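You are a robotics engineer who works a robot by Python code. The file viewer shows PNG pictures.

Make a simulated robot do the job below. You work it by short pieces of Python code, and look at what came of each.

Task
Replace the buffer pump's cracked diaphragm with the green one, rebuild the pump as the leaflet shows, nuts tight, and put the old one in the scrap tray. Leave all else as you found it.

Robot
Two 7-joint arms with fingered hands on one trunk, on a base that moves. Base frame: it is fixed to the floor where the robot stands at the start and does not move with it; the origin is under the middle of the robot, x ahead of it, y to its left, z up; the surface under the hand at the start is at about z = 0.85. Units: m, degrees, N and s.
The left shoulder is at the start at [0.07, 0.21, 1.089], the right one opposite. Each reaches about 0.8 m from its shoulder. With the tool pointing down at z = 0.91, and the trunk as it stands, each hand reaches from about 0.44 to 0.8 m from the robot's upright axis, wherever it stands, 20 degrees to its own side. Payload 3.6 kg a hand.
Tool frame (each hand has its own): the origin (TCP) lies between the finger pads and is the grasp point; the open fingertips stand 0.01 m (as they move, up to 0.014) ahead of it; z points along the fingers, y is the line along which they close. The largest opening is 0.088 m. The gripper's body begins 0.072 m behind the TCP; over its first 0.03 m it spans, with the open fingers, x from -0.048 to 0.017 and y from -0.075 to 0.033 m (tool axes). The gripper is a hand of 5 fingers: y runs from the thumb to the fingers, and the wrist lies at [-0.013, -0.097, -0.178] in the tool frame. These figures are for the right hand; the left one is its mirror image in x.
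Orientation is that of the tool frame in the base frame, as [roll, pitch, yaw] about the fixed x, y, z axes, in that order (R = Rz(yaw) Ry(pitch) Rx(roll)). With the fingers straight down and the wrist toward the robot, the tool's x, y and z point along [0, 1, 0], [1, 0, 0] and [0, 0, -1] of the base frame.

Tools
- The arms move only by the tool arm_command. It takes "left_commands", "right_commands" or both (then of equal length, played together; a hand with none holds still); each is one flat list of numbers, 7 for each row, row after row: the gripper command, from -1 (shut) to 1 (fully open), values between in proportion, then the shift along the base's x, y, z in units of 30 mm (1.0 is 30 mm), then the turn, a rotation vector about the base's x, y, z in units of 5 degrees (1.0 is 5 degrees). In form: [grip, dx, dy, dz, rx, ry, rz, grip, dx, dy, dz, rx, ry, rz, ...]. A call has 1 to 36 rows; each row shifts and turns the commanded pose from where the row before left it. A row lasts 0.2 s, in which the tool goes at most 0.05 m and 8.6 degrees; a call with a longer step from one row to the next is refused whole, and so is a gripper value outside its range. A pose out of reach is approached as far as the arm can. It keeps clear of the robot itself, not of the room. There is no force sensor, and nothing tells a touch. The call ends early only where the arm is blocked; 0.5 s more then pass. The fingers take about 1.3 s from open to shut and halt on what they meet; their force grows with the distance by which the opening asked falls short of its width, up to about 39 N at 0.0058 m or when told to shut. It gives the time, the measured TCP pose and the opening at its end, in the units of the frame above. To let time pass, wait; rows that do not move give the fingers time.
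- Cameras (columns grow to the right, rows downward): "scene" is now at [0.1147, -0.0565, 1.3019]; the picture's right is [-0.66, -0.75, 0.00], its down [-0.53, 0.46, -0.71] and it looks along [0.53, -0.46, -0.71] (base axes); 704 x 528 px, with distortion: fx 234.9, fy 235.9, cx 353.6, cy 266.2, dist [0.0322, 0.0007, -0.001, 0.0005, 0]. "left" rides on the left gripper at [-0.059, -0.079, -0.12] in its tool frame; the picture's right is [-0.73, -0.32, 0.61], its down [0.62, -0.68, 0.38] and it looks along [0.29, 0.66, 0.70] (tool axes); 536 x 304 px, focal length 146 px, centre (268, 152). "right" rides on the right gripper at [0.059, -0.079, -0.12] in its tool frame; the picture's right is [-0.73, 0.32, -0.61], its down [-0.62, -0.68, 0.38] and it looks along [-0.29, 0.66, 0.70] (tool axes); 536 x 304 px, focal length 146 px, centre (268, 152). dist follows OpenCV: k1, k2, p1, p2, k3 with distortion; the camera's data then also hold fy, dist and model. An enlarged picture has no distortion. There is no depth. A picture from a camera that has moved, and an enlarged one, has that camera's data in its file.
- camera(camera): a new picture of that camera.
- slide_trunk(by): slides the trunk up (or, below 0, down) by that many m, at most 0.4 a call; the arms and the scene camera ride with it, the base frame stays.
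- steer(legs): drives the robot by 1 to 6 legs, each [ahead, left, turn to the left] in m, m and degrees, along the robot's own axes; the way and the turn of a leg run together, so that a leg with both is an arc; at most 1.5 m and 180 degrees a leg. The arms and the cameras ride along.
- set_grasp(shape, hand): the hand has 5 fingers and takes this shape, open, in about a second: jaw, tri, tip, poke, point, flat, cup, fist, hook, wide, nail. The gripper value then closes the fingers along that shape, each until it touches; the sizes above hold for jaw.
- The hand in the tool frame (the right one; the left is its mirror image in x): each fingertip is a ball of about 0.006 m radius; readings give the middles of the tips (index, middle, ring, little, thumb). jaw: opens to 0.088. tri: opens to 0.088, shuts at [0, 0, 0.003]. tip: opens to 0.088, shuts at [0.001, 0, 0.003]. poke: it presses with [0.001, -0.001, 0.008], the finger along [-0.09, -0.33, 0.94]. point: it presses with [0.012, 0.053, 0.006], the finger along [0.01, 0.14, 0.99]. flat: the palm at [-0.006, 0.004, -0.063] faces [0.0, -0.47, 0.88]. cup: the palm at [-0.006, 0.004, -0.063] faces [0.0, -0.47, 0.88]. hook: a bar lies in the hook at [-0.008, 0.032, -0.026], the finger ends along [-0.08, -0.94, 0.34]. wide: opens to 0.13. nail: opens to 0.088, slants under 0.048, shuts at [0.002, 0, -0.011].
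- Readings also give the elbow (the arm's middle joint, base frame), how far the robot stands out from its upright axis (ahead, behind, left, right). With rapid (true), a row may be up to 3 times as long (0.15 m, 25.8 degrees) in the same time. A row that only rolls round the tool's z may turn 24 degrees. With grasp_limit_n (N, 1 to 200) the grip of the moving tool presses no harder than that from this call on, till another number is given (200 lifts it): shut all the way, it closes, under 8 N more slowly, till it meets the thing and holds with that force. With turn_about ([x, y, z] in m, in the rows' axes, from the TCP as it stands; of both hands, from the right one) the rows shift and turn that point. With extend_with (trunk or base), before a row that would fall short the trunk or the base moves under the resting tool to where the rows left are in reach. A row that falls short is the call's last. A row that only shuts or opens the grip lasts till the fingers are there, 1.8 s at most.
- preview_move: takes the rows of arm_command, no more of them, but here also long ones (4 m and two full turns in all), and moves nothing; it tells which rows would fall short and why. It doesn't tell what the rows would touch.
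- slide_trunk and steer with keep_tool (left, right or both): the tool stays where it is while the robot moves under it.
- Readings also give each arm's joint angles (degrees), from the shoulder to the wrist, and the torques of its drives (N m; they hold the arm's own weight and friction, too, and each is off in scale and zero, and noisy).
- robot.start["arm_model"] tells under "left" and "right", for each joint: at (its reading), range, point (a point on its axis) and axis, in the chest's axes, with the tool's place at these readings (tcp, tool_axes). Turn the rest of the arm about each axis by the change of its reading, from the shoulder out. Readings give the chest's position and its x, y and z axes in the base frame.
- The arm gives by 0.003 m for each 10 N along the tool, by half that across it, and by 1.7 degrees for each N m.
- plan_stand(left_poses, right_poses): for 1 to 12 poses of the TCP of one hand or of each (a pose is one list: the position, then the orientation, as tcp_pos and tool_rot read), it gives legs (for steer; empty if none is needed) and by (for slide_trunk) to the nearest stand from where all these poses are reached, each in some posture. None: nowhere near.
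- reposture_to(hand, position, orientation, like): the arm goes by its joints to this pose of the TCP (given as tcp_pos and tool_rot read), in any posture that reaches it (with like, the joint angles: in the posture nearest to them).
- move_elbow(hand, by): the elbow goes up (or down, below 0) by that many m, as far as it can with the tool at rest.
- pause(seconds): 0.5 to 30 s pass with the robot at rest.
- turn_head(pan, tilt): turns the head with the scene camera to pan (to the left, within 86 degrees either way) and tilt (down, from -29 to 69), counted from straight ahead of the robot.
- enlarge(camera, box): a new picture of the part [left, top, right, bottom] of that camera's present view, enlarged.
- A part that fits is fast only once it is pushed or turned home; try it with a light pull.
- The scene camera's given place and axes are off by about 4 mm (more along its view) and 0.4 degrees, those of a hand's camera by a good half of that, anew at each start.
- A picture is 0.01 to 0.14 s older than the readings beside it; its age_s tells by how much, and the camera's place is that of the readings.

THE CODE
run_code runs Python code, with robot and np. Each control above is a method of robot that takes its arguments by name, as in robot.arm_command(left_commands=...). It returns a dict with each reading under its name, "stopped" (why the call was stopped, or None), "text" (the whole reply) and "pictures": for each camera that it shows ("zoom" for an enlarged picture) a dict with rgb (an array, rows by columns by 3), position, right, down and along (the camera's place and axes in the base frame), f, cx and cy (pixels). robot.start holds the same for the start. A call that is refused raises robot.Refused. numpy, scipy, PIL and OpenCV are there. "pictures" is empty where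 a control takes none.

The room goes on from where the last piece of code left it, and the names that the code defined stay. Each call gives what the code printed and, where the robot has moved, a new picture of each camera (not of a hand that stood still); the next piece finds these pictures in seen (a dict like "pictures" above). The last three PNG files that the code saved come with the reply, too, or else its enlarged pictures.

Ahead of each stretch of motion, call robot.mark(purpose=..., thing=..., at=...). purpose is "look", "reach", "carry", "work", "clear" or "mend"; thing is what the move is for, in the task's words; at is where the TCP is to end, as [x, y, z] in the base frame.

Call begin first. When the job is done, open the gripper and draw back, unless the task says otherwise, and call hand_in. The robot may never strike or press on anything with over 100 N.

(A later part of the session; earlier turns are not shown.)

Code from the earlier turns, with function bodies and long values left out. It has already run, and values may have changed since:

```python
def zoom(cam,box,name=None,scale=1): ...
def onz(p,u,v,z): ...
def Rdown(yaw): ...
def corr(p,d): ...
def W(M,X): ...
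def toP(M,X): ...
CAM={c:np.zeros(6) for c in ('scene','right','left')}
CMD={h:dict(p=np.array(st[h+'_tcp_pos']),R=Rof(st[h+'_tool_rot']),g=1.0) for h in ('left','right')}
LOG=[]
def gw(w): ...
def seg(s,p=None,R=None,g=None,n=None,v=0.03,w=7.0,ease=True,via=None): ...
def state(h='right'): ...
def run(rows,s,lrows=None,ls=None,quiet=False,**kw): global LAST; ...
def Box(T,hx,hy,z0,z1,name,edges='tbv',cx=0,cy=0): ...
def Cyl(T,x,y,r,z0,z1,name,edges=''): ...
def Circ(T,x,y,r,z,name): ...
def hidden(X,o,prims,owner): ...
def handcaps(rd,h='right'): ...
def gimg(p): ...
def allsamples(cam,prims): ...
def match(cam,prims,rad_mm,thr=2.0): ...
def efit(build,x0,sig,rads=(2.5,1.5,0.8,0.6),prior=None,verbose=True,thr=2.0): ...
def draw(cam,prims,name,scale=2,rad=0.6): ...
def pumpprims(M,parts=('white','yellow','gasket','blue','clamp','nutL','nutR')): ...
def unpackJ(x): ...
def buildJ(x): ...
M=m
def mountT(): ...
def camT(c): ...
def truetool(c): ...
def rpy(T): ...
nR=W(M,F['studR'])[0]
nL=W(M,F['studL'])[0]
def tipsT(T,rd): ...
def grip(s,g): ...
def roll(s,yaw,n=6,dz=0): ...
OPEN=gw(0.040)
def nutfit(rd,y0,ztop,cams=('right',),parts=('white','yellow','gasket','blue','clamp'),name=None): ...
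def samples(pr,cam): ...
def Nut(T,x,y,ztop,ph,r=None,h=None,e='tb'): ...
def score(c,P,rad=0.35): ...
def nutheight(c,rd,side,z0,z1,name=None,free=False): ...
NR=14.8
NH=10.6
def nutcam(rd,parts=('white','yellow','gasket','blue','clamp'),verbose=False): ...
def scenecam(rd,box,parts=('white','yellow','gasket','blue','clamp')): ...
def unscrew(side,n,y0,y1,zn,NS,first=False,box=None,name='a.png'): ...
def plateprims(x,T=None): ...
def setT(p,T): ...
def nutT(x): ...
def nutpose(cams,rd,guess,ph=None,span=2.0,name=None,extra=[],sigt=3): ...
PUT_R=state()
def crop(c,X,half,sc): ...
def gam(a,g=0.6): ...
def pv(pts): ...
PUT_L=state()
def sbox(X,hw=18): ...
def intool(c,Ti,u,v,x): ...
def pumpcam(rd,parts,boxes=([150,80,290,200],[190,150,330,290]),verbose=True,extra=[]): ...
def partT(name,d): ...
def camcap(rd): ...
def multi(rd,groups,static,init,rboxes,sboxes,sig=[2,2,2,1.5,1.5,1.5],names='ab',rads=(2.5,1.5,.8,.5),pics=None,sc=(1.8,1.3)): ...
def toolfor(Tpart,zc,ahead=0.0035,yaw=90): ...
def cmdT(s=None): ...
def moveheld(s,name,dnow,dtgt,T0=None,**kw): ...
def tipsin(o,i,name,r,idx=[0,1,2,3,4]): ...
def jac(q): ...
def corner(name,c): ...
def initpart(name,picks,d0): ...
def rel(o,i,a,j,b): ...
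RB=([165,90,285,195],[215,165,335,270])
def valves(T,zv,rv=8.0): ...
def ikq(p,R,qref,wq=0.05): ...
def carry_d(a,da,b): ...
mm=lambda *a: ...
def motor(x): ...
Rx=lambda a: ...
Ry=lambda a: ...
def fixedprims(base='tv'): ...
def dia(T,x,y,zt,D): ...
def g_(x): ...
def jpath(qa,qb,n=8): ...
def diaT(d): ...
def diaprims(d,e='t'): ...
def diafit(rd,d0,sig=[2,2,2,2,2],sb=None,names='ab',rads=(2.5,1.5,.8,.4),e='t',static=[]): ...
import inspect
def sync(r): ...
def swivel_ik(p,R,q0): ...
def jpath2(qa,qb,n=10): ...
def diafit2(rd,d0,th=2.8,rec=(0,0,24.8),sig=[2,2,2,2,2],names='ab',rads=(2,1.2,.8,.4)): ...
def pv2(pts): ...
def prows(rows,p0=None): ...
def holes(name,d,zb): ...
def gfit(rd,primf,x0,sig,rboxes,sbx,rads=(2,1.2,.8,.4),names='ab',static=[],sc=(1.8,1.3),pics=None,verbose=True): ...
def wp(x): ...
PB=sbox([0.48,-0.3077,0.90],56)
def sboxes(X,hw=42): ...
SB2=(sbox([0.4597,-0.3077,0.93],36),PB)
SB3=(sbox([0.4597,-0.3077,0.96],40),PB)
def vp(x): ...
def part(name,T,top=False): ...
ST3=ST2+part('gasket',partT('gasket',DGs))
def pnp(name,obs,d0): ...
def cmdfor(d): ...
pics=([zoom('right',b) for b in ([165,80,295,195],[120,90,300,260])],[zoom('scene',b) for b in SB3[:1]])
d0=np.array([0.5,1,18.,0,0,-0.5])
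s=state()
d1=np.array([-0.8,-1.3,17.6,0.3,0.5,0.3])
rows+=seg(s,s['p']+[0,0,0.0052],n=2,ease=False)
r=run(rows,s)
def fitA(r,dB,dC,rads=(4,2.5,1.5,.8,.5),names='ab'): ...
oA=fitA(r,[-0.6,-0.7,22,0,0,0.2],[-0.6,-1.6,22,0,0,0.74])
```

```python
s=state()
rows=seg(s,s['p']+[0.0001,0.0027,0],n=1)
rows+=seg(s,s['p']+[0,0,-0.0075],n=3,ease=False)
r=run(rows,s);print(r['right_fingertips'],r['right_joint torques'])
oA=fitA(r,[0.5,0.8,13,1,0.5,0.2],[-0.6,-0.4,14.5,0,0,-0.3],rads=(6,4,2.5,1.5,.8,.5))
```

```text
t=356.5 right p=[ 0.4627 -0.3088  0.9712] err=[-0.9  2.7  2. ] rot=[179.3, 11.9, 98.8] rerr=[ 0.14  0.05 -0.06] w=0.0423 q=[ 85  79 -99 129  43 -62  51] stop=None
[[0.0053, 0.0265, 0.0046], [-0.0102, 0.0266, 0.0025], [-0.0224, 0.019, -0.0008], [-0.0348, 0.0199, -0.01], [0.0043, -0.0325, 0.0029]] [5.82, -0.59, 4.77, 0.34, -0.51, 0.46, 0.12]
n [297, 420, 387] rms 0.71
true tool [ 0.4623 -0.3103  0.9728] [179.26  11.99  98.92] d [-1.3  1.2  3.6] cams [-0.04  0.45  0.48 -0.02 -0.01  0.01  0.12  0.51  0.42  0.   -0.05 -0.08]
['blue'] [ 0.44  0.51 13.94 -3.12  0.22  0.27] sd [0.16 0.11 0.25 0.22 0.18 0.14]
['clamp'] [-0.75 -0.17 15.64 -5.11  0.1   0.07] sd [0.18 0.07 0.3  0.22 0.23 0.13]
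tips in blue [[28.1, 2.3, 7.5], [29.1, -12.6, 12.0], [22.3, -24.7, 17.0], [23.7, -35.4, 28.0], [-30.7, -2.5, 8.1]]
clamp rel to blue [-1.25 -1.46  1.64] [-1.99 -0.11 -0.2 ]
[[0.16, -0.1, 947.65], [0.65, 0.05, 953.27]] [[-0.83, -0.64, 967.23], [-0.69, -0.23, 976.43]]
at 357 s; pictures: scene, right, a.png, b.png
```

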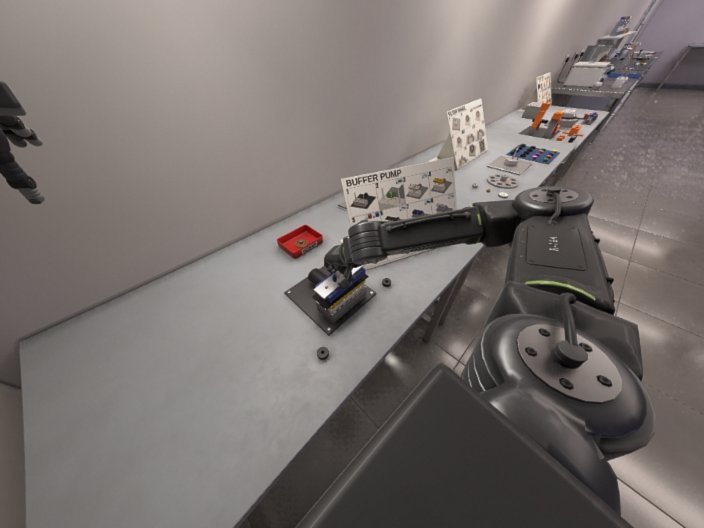

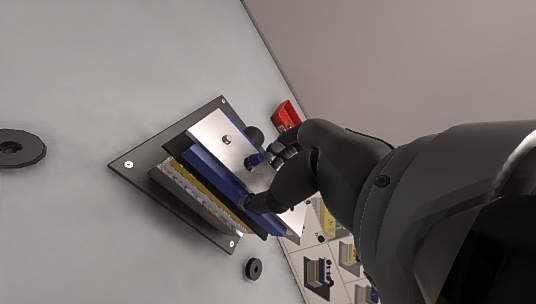

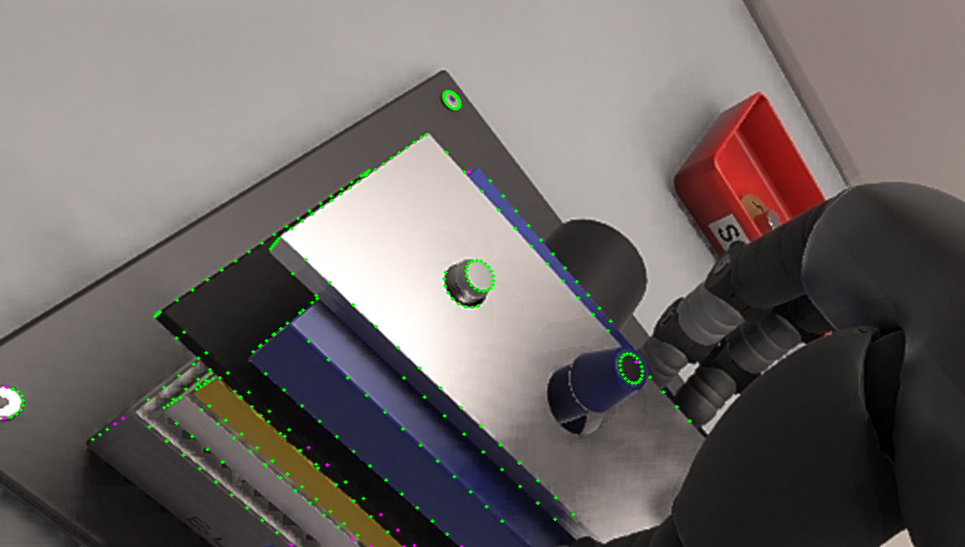

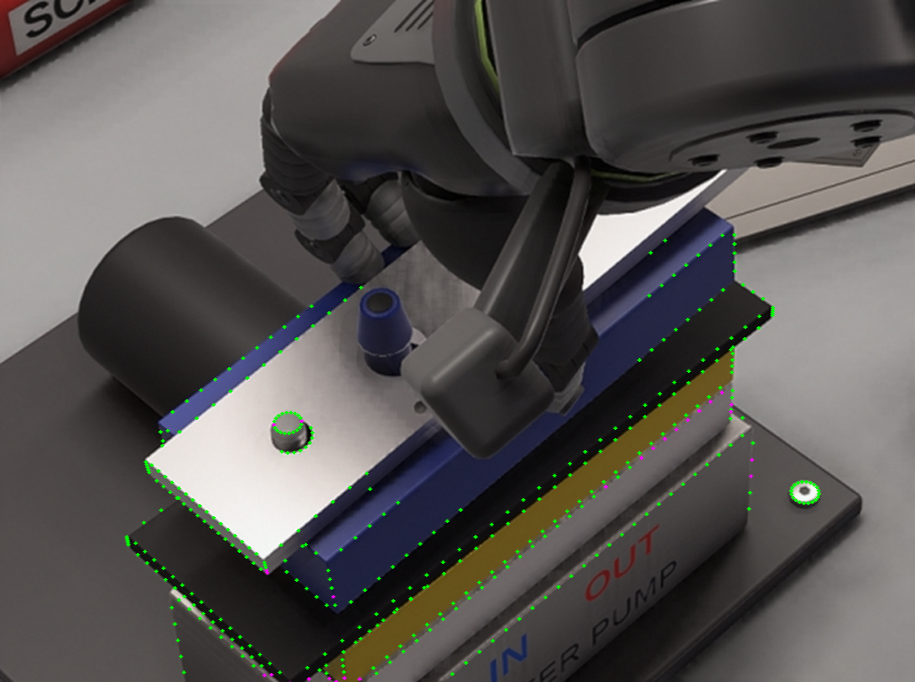

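```python
robot.mark(purpose='carry',thing='blue head down onto the gasket',at=(CMD['right']['p']+[0,0,-0.014]).round(4).tolist())
s=state()
rows=moveheld(s,'blue',oA['x'][0],[0.2,-0.1,7.5,-0.8,0.2,0.3],n=2,ease=False)
rows+=seg(s,s['p']+[0,0,-0.008],n=3,ease=False)
r=run(rows,s);print(r['right_fingertips'],r['right_joint torques'])
pa=zoom('scene',[305,255,381,315],'c.png',1.3)
oA=fitA(r,[0.3,0.3,0.5,0,0,0.2],[-0.7,-0.2,10,-9,0,0],rads=(6,4,2.5,1.5,.8,.5))
```

```text
t=358.1 right p=[ 0.463  -0.3097  0.9621] err=[-0.5  2.8  7.6] rot=[178.6, 9.9, 98.7] rerr=[-0.1  -0.5  -0.06] w=0.0381 q=[  84   79 -100  128   42  -58   52] stop=None
[[0.0042, 0.025, 0.0029], [-0.0097, 0.023, 0.0027], [-0.023, 0.0184, 0.0002], [-0.0348, 0.0199, -0.01], [-0.0008, -0.0289, 0.0025]] [1.89, 1.2, 0.67, 0.08, 0.63, -0.19, -0.16]
n [267, 399, 338] rms 0.69
true tool [ 0.4629 -0.3094  0.9632] [178.61   9.94  98.66] d [-0.6  3.1  8.6] cams [ 1.02  0.48 -0.99 -0.07  0.04 -0.08 -0.08  0.57  0.23  0.   -0.02  0.01]
['blue'] [-2.13 -0.24  0.02 -0.1   4.4   0.07] sd [0.17 0.11 0.27 0.23 0.2  0.16]
['clamp'] [ 0.06 -0.08  1.3  -0.45  0.15 -0.13] sd [0.25 0.07 0.38 0.28 0.25 0.17]
tips in blue [[28.7, 3.7, 16.1], [27.4, -10.1, 18.5], [23.3, -23.1, 22.8], [24.3, -32.9, 35.1], [-24.5, -5.0, 11.9]]
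clamp rel to blue [1.1  0.13 1.41] [-0.35 -4.24 -0.22]
[[-2.95, -0.26, 936.46], [-2.81, -0.26, 936.64]] [[0.17, -0.11, 957.06], [-0.06, -0.1, 957.88]]
at 358 s; pictures: scene, right, c.png, a.png, b.png
```

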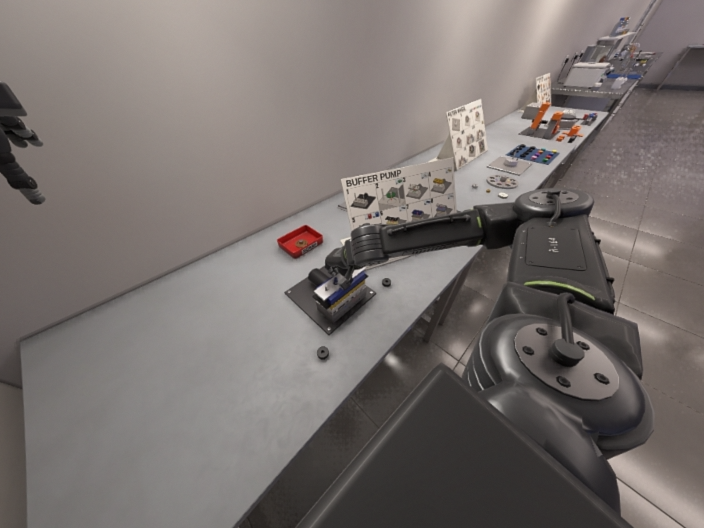

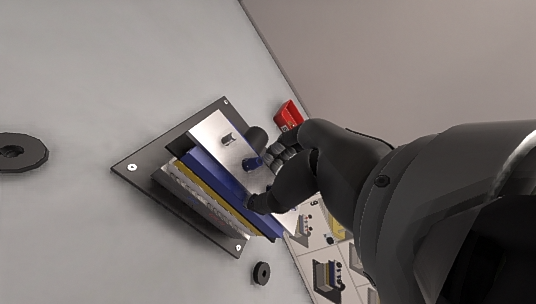

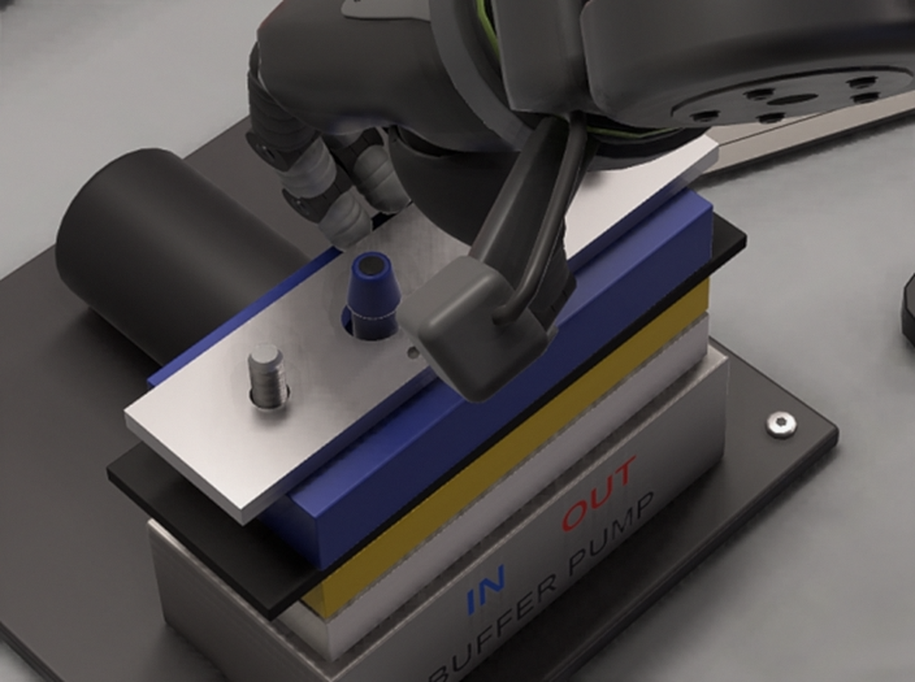

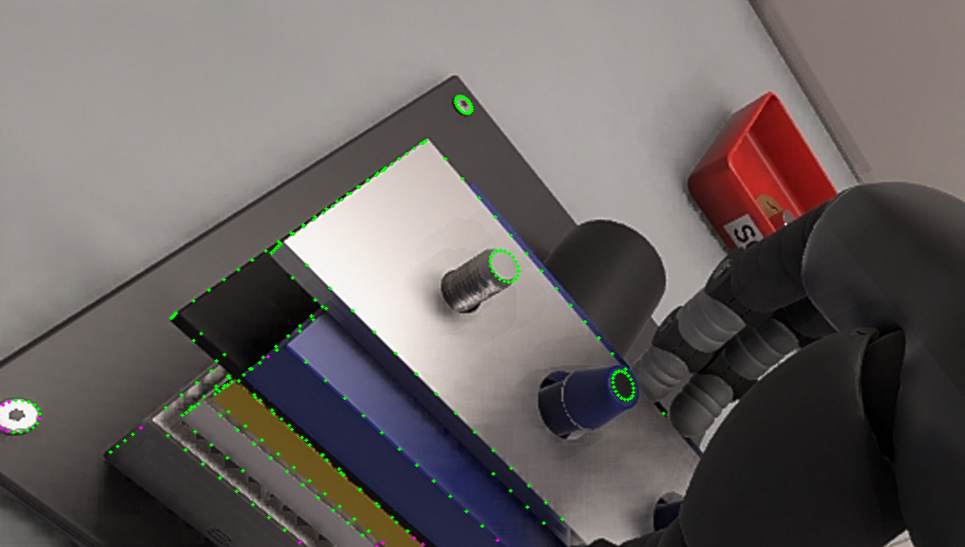

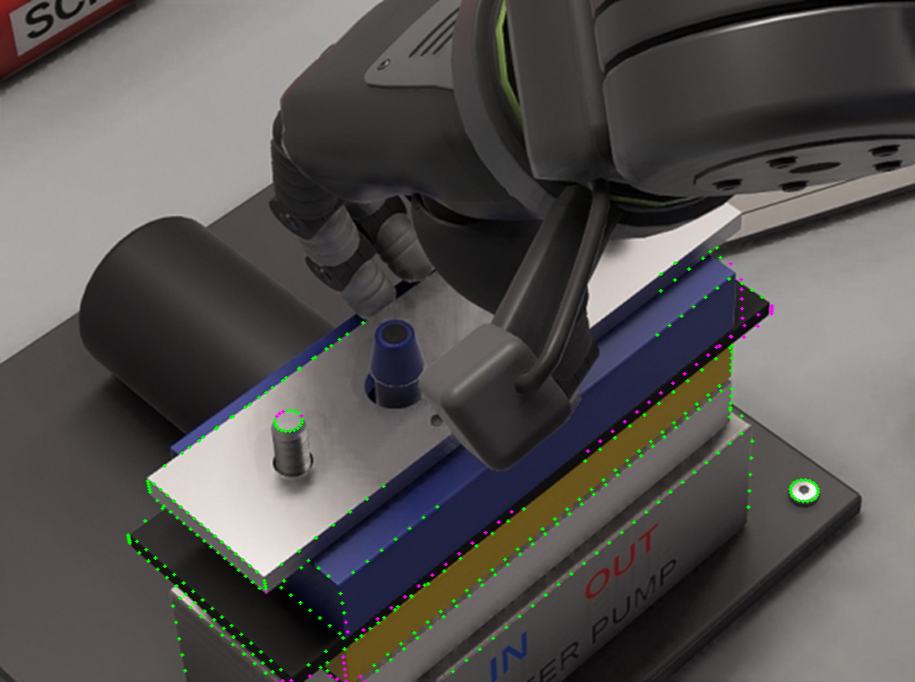

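```python
robot.mark(purpose='clear',thing='blue head and clamp plate',at=[0.455,-0.30,1.02])
s=state()
rows=grip(s,gw(0.068))
rows+=seg(s,[0.458,-0.303,1.02],Rdown(98),n=4)
r=run(rows,s)
pics=([zoom('right',b) for b in ([165,130,285,245],[120,90,300,260])],[zoom('scene',b) for b in SB2])
oA=multi(r,[['blue'],['clamp']],ST3,[[-0.5,0,0,0,0,0],[0,0,0,0,0,0]],RB,SB3,sig=[2,2,2,2,2,2],names='ab',rads=(3,1.5,.8,.5),pics=pics);rel(oA,0,'blue',1,'clamp')
print(holes('blue',oA['x'][0],M['zg']),holes('clamp',oA['x'][1],M['zh']))
pa=zoom('scene',[308,266,376,322],'c.png',1.4)
```

```text
t=360.6 right p=[ 0.4569 -0.3009  1.022 ] err=[-1.1  2.1  2. ] rot=[180.0, 0.1, 98.1] rerr=[-0.1  -0.01  0.1 ] w=0.0662 q=[ 89  84 -93 128  62 -59  45] stop=None
n [337, 380, 507, 558] rms 0.72
true tool [ 0.4567 -0.3021  1.022 ] [-179.99    0.2    98.11] d [-1.3  0.9  2. ] cams [ 0.31 -0.44 -0.58 -0.    0.02 -0.05 -0.21  0.87  0.04  0.03 -0.    0.03]
['blue'] [-0.7  -0.35 -2.24  0.42  4.03  0.49] sd [0.14 0.15 0.22 0.16 0.11 0.11]
['clamp'] [0.44 0.05 0.71 0.15 0.06 0.17] sd [0.12 0.09 0.19 0.08 0.16 0.06]
clamp rel to blue [0.04 0.51 2.99] [-0.28 -3.97 -0.31]
[[-1.82, -0.29, 934.68], [-0.97, -0.28, 933.9]] [[0.28, 0.06, 957.02], [0.59, 0.06, 956.76]]
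at 361 s; pictures: scene, right, a.png, b.png, c.png
```

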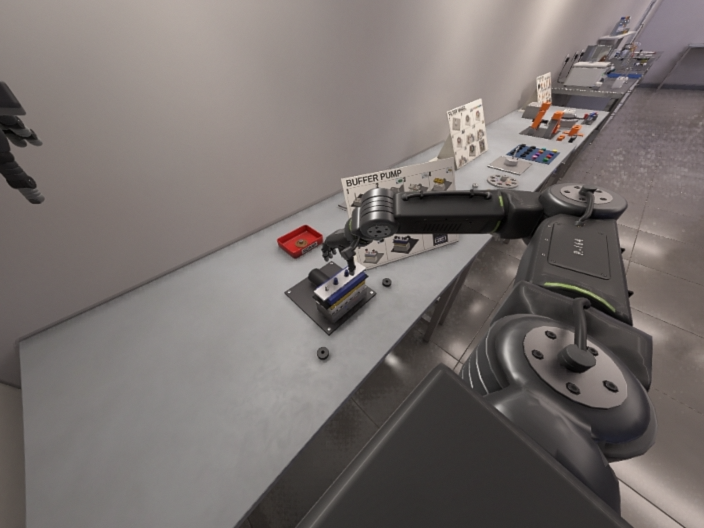

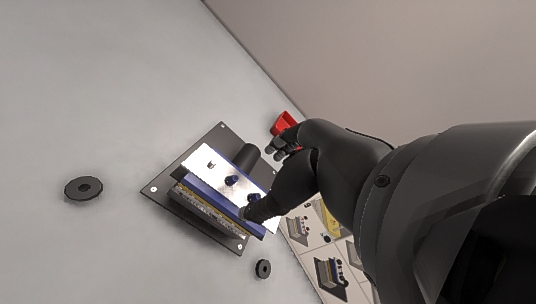

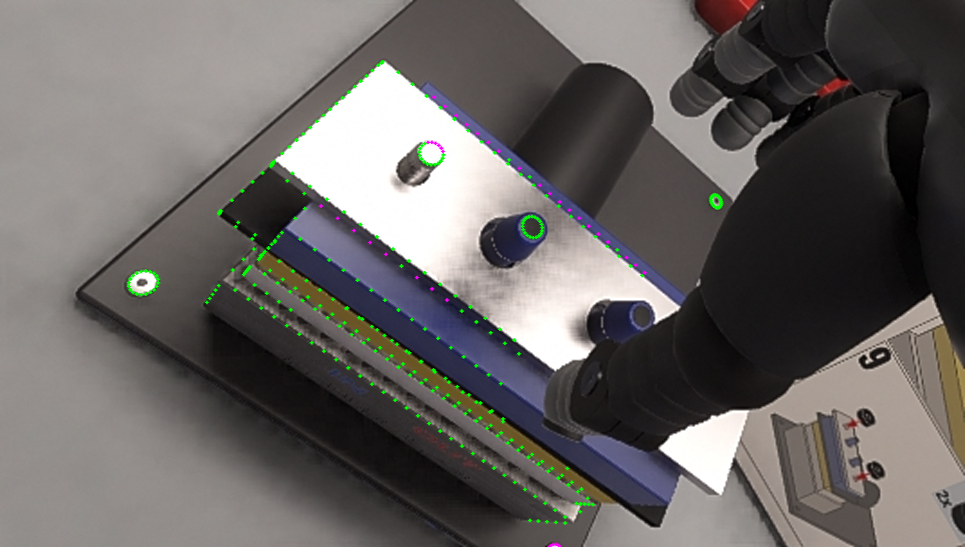

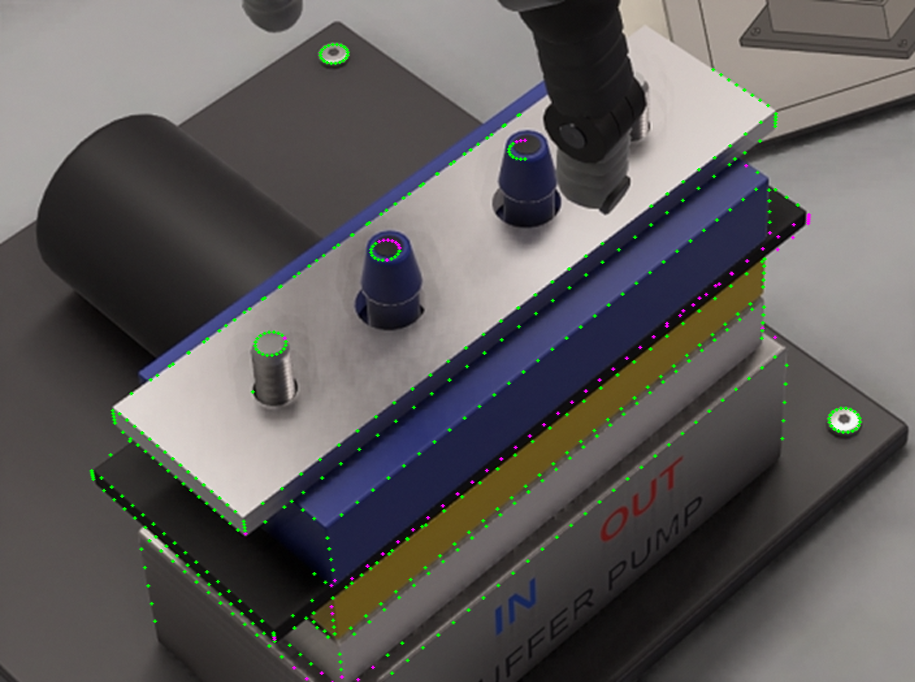

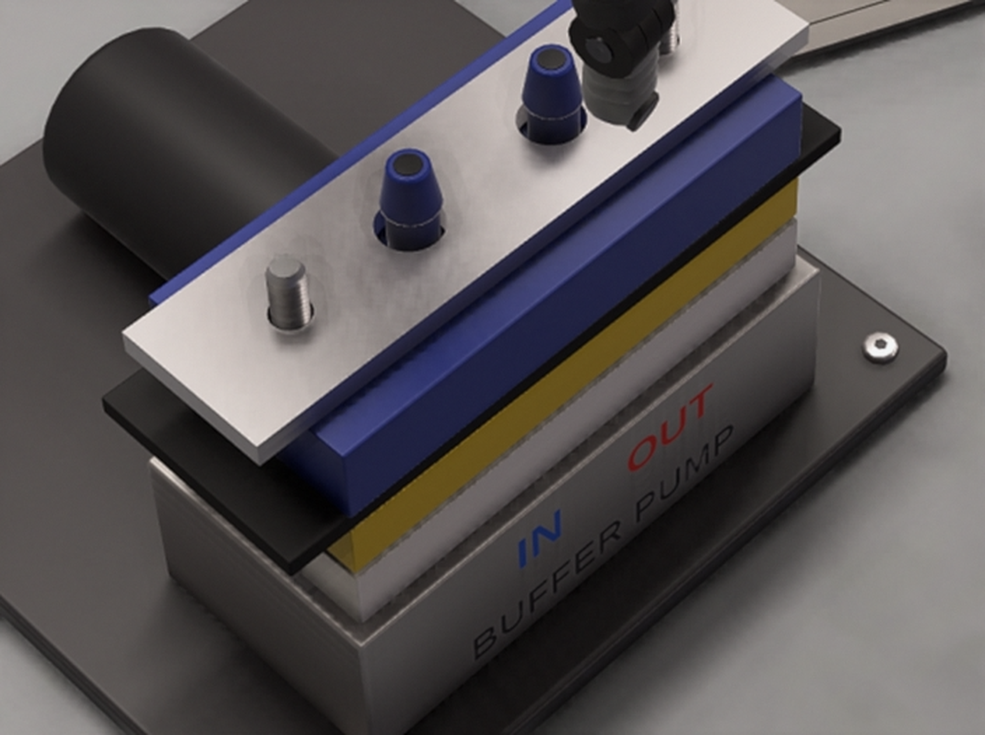

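```python
def bp(x):
    P=part('blue',partT('blue',x[:6]));P[0]['e']='t';C=part('clamp',partT('clamp',x[6:12]));C[0]['e']='tv';return P+C
STq=[dict(a) for a in ST3]
o=gfit(r,bp,[0,0,0.5,0,0,0,0.4,0,0.7,0,0,0.2],[1.5]*12,None,None,static=STq,pics=pics,rads=(1.5,1,.6,.4))
```

```text
n [350, 364, 470, 521] rms 0.7
true tool [ 0.4567 -0.3021  1.022 ] [179.99   0.18  98.07] d [-1.3  0.9  2. ] cams [ 0.29 -0.41 -0.58 -0.    0.03 -0.01 -0.4   0.87  0.33  0.03  0.01  0.02]
x [ 0.17 -0.29  0.14  0.06 -0.56  0.36  0.43  0.03  0.65  0.19  0.01  0.19] sd [0.17 0.17 0.26 0.18 0.13 0.13 0.12 0.09 0.19 0.09 0.18 0.07]
at 361 s; pictures: a.png, b.png
```

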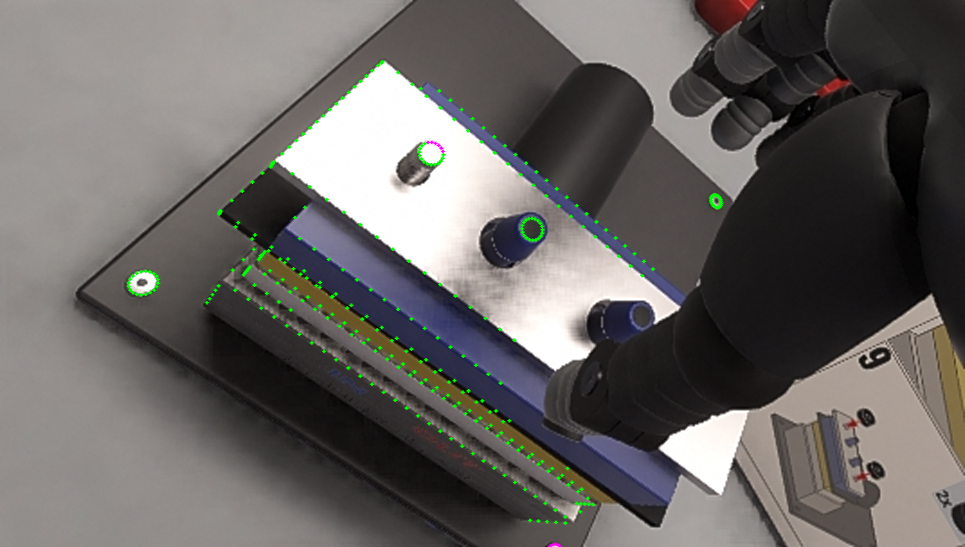

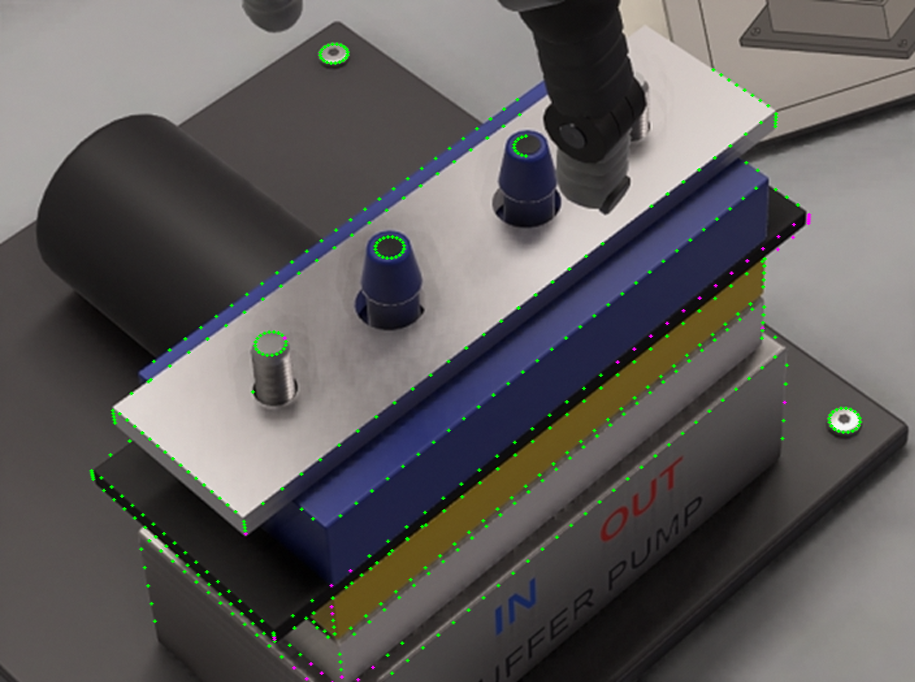

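```python
DBs=o['x'][:6].copy();DCs=o['x'][6:].copy()
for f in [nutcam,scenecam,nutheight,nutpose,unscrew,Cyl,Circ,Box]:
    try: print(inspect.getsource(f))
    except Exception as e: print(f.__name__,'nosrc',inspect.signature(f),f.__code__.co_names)
print(PUT_L,PUT_R,OPEN,nL,nR)
for e in LOG:
    if e['time']<140: print(e['time'],np.round(e['right_tcp_pos'],4).tolist(),e['right_tool_rot'],e['right_grip_width'],e['right_joint torques'][-1])
```

```text
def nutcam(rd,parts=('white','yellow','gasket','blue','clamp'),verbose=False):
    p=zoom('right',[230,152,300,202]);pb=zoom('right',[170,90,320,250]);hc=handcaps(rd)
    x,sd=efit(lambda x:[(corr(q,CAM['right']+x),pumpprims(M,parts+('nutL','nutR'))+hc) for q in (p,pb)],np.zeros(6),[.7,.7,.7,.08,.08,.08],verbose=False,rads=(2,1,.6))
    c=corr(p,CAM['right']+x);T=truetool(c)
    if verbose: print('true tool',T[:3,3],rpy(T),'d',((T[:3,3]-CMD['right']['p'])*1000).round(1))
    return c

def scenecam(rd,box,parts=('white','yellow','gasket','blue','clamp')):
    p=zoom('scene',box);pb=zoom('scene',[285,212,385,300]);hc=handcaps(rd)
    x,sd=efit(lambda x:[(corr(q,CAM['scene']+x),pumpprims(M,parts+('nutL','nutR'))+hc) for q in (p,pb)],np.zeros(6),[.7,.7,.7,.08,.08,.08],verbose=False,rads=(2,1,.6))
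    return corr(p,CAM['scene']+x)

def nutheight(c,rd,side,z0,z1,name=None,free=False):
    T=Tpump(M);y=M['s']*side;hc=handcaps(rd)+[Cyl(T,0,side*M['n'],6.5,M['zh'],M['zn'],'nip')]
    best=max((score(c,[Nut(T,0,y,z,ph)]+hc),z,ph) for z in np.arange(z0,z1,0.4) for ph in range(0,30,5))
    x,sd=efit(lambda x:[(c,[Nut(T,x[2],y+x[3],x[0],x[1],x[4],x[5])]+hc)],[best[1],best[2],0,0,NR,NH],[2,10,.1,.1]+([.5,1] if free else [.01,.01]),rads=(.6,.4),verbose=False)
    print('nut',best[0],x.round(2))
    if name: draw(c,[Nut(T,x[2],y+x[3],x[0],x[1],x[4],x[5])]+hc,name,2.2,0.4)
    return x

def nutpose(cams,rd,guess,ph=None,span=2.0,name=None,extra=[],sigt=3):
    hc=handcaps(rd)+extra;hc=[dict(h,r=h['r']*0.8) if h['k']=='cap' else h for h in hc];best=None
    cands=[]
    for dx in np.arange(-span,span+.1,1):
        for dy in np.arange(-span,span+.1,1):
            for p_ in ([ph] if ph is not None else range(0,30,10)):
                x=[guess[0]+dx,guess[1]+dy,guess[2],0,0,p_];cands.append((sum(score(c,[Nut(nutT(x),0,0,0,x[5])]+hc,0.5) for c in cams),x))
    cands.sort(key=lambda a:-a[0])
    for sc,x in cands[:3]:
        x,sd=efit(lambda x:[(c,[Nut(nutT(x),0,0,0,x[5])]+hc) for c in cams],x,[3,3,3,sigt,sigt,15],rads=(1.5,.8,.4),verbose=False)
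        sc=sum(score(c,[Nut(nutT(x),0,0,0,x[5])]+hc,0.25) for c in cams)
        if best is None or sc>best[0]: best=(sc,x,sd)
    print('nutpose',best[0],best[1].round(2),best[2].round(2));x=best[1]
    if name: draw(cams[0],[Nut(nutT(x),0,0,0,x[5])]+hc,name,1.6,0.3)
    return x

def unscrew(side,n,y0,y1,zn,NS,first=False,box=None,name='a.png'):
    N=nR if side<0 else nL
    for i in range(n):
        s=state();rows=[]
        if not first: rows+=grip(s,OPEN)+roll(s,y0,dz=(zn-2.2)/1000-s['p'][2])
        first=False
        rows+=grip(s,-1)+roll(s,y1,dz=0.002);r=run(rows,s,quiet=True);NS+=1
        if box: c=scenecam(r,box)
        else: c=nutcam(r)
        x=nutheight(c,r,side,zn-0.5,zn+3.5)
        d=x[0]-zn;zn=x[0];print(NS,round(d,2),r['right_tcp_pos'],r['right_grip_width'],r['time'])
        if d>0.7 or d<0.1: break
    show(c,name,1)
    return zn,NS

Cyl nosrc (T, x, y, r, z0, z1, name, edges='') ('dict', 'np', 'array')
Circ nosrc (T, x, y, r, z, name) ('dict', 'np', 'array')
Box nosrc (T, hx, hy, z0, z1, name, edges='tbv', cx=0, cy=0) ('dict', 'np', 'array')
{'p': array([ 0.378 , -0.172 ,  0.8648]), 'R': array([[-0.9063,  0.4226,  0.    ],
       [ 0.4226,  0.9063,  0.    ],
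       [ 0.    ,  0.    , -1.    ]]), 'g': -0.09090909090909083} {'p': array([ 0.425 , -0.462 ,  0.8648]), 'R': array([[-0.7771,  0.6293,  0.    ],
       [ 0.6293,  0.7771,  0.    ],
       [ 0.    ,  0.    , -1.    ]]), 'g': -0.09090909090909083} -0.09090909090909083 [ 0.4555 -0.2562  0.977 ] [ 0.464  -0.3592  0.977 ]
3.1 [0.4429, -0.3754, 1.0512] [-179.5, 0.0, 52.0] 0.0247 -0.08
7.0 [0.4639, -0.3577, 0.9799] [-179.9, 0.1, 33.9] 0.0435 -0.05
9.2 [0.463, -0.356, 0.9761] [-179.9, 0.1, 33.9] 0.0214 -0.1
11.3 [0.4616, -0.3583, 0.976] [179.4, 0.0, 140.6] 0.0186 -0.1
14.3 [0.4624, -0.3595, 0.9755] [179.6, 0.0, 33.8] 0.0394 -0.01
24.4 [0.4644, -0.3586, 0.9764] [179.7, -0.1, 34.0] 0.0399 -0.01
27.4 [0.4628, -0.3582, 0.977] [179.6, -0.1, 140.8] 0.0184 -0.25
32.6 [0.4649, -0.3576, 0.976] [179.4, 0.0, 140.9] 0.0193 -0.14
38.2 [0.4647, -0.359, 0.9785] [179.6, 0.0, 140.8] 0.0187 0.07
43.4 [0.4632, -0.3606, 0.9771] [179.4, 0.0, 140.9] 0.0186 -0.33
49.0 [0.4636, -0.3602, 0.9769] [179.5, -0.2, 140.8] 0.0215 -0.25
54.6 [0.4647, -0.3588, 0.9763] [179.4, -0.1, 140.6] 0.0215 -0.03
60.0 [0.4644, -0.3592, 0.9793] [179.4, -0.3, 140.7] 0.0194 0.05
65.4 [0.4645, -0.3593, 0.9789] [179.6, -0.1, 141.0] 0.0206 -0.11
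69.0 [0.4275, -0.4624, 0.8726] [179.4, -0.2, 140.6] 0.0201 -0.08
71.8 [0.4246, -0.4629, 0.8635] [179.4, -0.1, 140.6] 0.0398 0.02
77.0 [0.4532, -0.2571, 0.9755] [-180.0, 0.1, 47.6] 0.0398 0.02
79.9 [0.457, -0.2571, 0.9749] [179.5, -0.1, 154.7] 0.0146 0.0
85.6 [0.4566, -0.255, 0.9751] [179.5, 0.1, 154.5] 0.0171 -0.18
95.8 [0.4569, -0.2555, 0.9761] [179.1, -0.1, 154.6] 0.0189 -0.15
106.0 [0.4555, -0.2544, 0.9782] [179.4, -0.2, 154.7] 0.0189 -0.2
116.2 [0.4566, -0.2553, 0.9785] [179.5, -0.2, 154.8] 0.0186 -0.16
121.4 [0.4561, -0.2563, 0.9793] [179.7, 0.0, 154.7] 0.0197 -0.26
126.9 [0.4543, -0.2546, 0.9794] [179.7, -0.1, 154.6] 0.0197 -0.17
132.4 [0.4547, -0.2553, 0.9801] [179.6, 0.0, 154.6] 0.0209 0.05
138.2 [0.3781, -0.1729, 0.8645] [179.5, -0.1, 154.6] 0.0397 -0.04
at 361 s; pictures: none, as the robot has not moved
```

```python
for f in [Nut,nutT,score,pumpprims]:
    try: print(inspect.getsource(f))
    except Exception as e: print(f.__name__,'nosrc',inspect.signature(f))
print(NR,NH)
STF=[dict(a) for a in ST3]+bp(np.r_[DBs,DCs])
def camfit(rd,rb,sb,static=None,big=([150,80,330,260],None)):
    static=STF if static is None else static
    rp=[zoom('right',b) for b in rb];sp=[zoom('scene',b) for b in sb];rbig=zoom('right',big[0]);sbig=zoom('scene',PB)
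    hc=handcaps(rd);cc=camcap(rd);P=fixedprims()+static
    x,sd=efit(lambda x:[(corr(rbig,CAM['right']+x[:6]),P+hc),(corr(sbig,CAM['scene']+x[6:]),P+hc+cc)],np.zeros(12),[.7,.7,.7,.08,.08,.08]*2,rads=(2,1,.6),verbose=False)
    c=[corr(p,CAM['right']+x[:6]) for p in rp]+[corr(p,CAM['scene']+x[6:]) for p in sp]
    T=truetool(corr(rbig,CAM['right']+x[:6]));print('true tool',T[:3,3],rpy(T),'d',((T[:3,3]-CMD['right']['p'])*1000).round(1),x.round(2))
    return c,T
gl=np.ravel(toP(M,np.array([0.377,-0.173,0.8668])));gr=np.ravel(toP(M,np.array([0.4263,-0.463,0.8668])));print(gl,gr)
c,T=camfit(r,[[50,165,120,215],[240,250,285,290]],[sbox([0.377,-0.173,0.862],12),sbox([0.4263,-0.463,0.862],12)])
xl=nutpose([c[2],c[0]],r,gl,name='a.png',sigt=0.3);xr=nutpose([c[3],c[1]],r,gr,name='b.png',sigt=0.3)
print(W(M,xl[:3]),W(M,xr[:3]))
```

```text
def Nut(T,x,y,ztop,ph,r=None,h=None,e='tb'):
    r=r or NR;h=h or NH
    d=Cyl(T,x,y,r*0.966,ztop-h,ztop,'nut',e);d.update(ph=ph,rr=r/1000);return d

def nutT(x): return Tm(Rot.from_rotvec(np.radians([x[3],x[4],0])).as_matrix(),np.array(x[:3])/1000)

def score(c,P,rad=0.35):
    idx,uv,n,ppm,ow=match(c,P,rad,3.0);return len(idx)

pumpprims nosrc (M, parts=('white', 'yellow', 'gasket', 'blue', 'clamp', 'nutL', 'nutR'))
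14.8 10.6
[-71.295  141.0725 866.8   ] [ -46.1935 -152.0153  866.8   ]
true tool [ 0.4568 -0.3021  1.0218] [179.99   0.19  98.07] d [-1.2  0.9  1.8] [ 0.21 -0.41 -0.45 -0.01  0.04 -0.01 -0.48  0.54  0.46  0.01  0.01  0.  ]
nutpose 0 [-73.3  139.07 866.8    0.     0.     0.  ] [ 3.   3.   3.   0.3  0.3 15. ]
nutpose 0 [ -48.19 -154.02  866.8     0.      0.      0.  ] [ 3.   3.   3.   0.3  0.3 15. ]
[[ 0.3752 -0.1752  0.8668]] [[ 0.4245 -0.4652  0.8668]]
at 361 s; pictures: a.png, b.png
```

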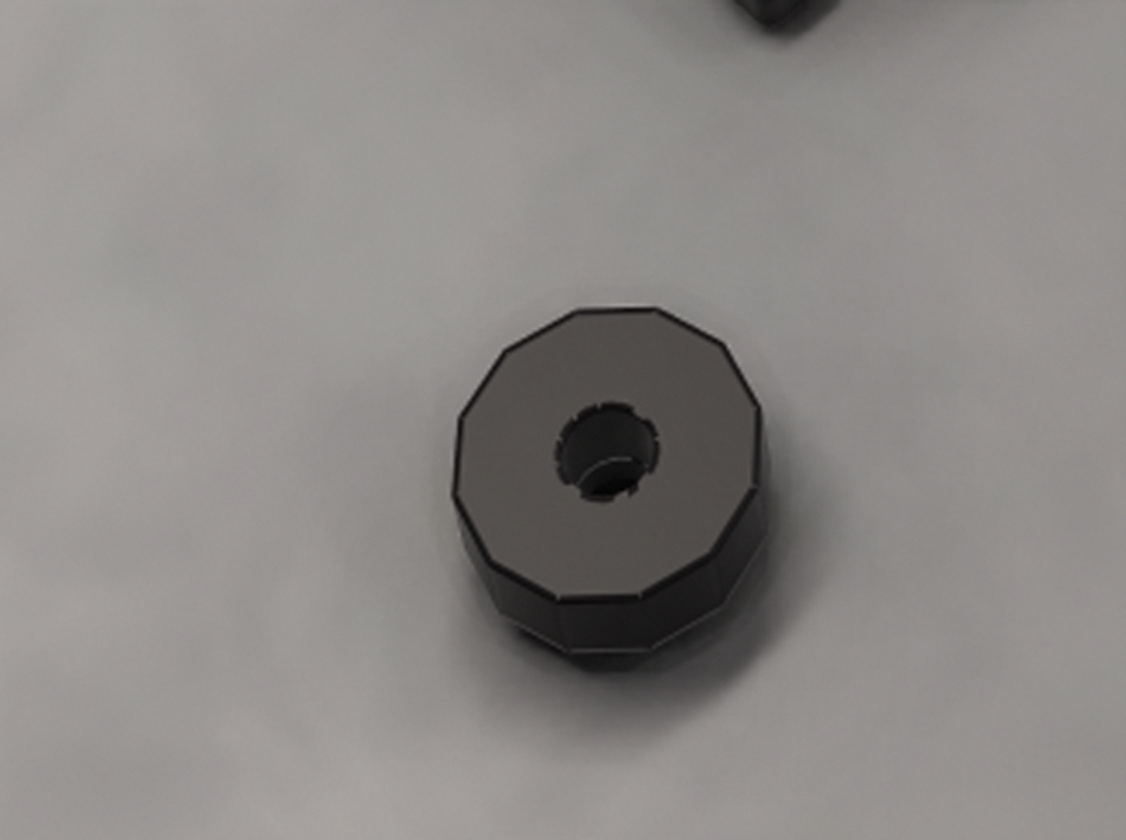

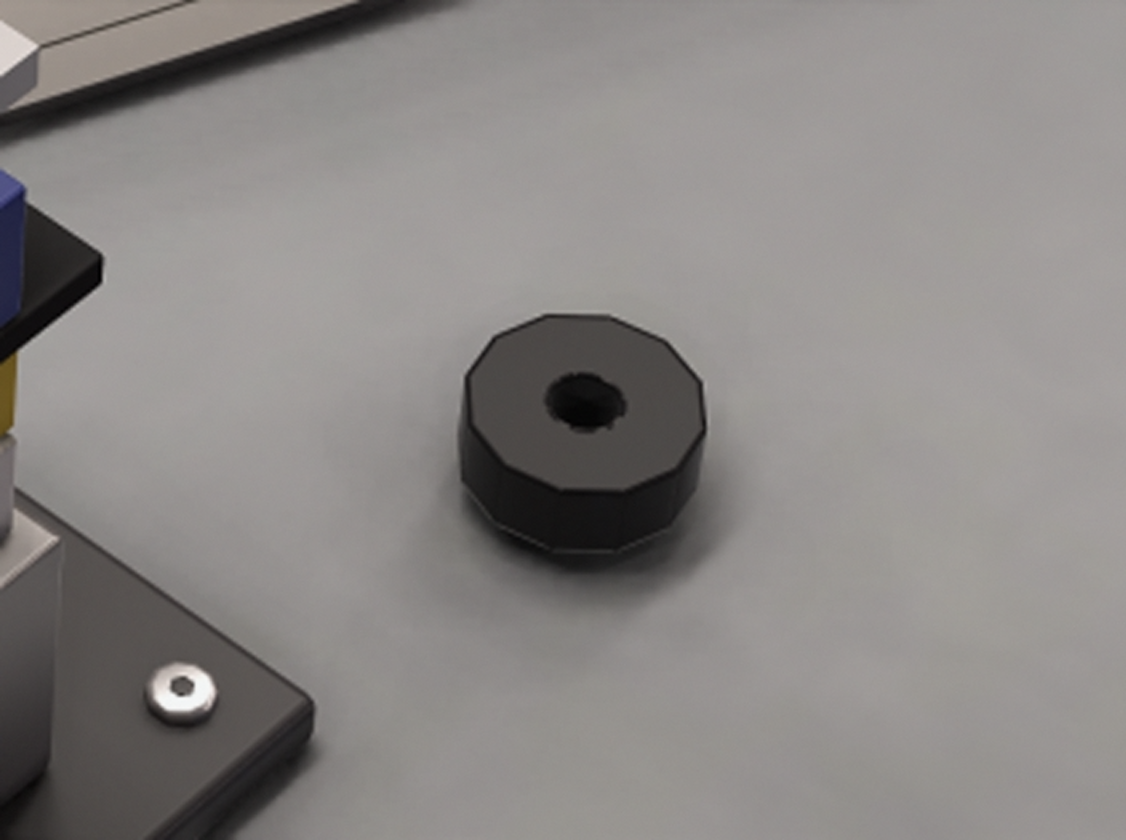

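```python
xl=nutpose([c[2],c[0]],r,[377,-173,866.8],name='a.png',sigt=0.3);xr=nutpose([c[3],c[1]],r,[426.3,-463,866.8],name='b.png',sigt=0.3)
```

```text
nutpose 36 [ 374.95 -173.54  870.01   -0.05    0.01    2.21] [0.11 0.06 0.22 0.28 0.29 1.32]
nutpose 138 [ 425.89 -461.9   868.11    0.32    0.16    1.8 ] [0.09 0.16 0.21 0.22 0.24 0.78]
at 361 s; pictures: a.png, b.png
```

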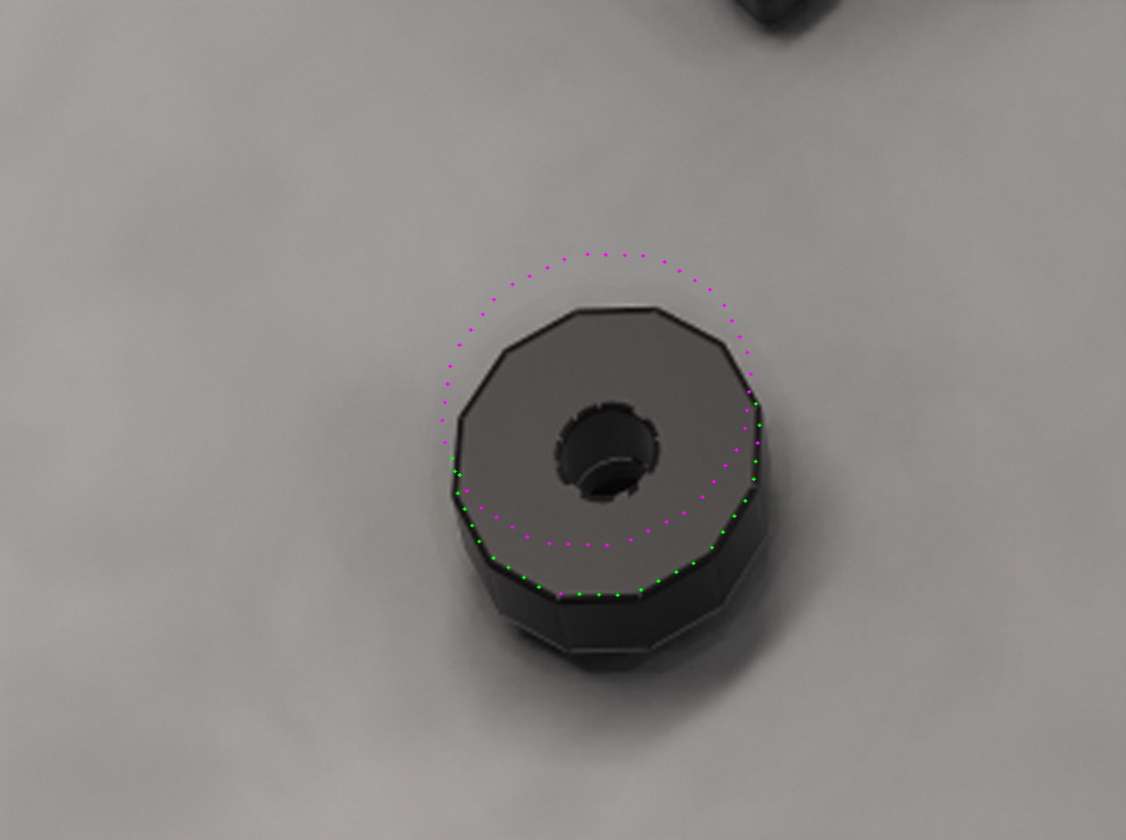

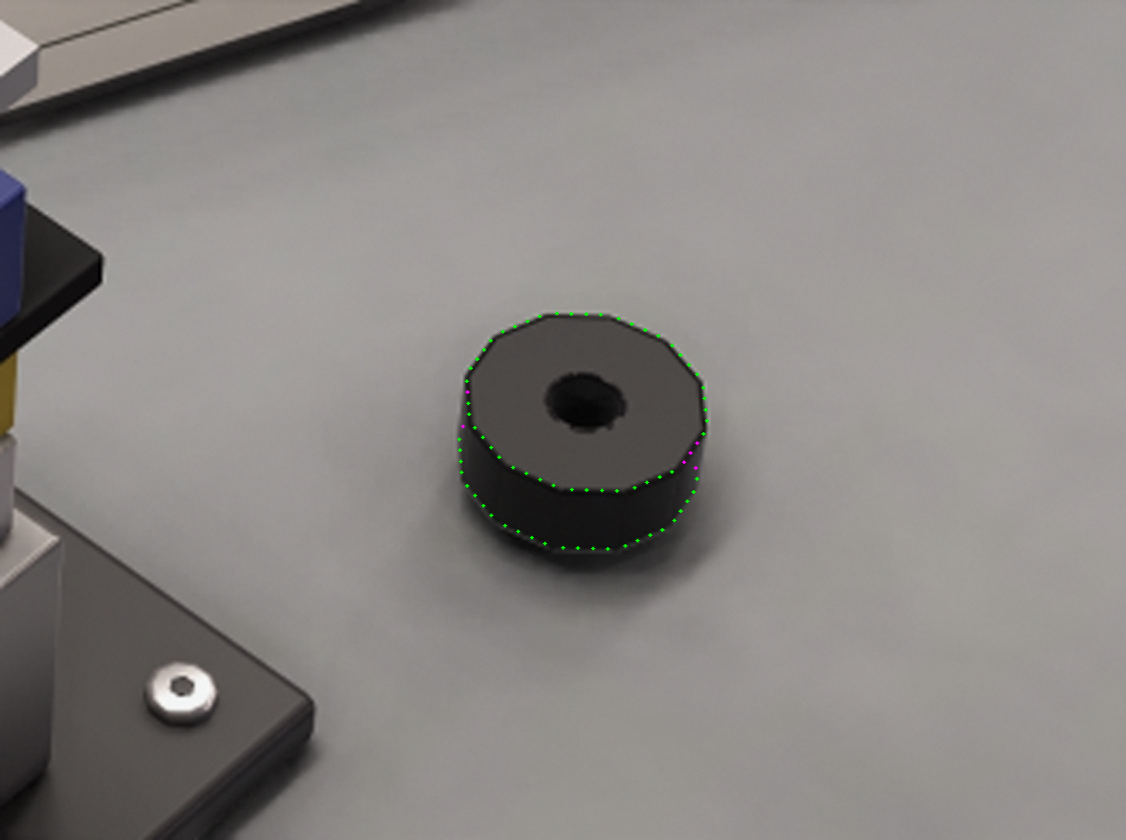

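```python
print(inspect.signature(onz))
g=np.ravel(onz(c[2],np.array([607,452])/1.6,0.8678))*1000;print(g)
xl=nutpose([c[2],c[0]],r,g,name='a.png',sigt=0.3,span=1)
```

```text
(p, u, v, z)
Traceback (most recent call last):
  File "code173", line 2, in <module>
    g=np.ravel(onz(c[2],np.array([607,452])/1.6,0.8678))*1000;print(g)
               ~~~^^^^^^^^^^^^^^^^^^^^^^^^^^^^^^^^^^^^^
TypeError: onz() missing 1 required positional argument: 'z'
at 361 s; pictures: none, as the robot has not moved
```

```python
g=np.ravel(onz(c[2],607/1.6,452/1.6,0.8678))*1000;print(g)
xl=nutpose([c[2],c[0]],r,g,name='a.png',sigt=0.3,span=1)
```

```text
[ 370.9426 -171.5384  867.8   ]
nutpose 125 [ 370.85 -171.81  867.83    0.05   -0.1     5.54] [0.04 0.05 0.11 0.27 0.25 0.67]
at 361 s; pictures: a.png
```

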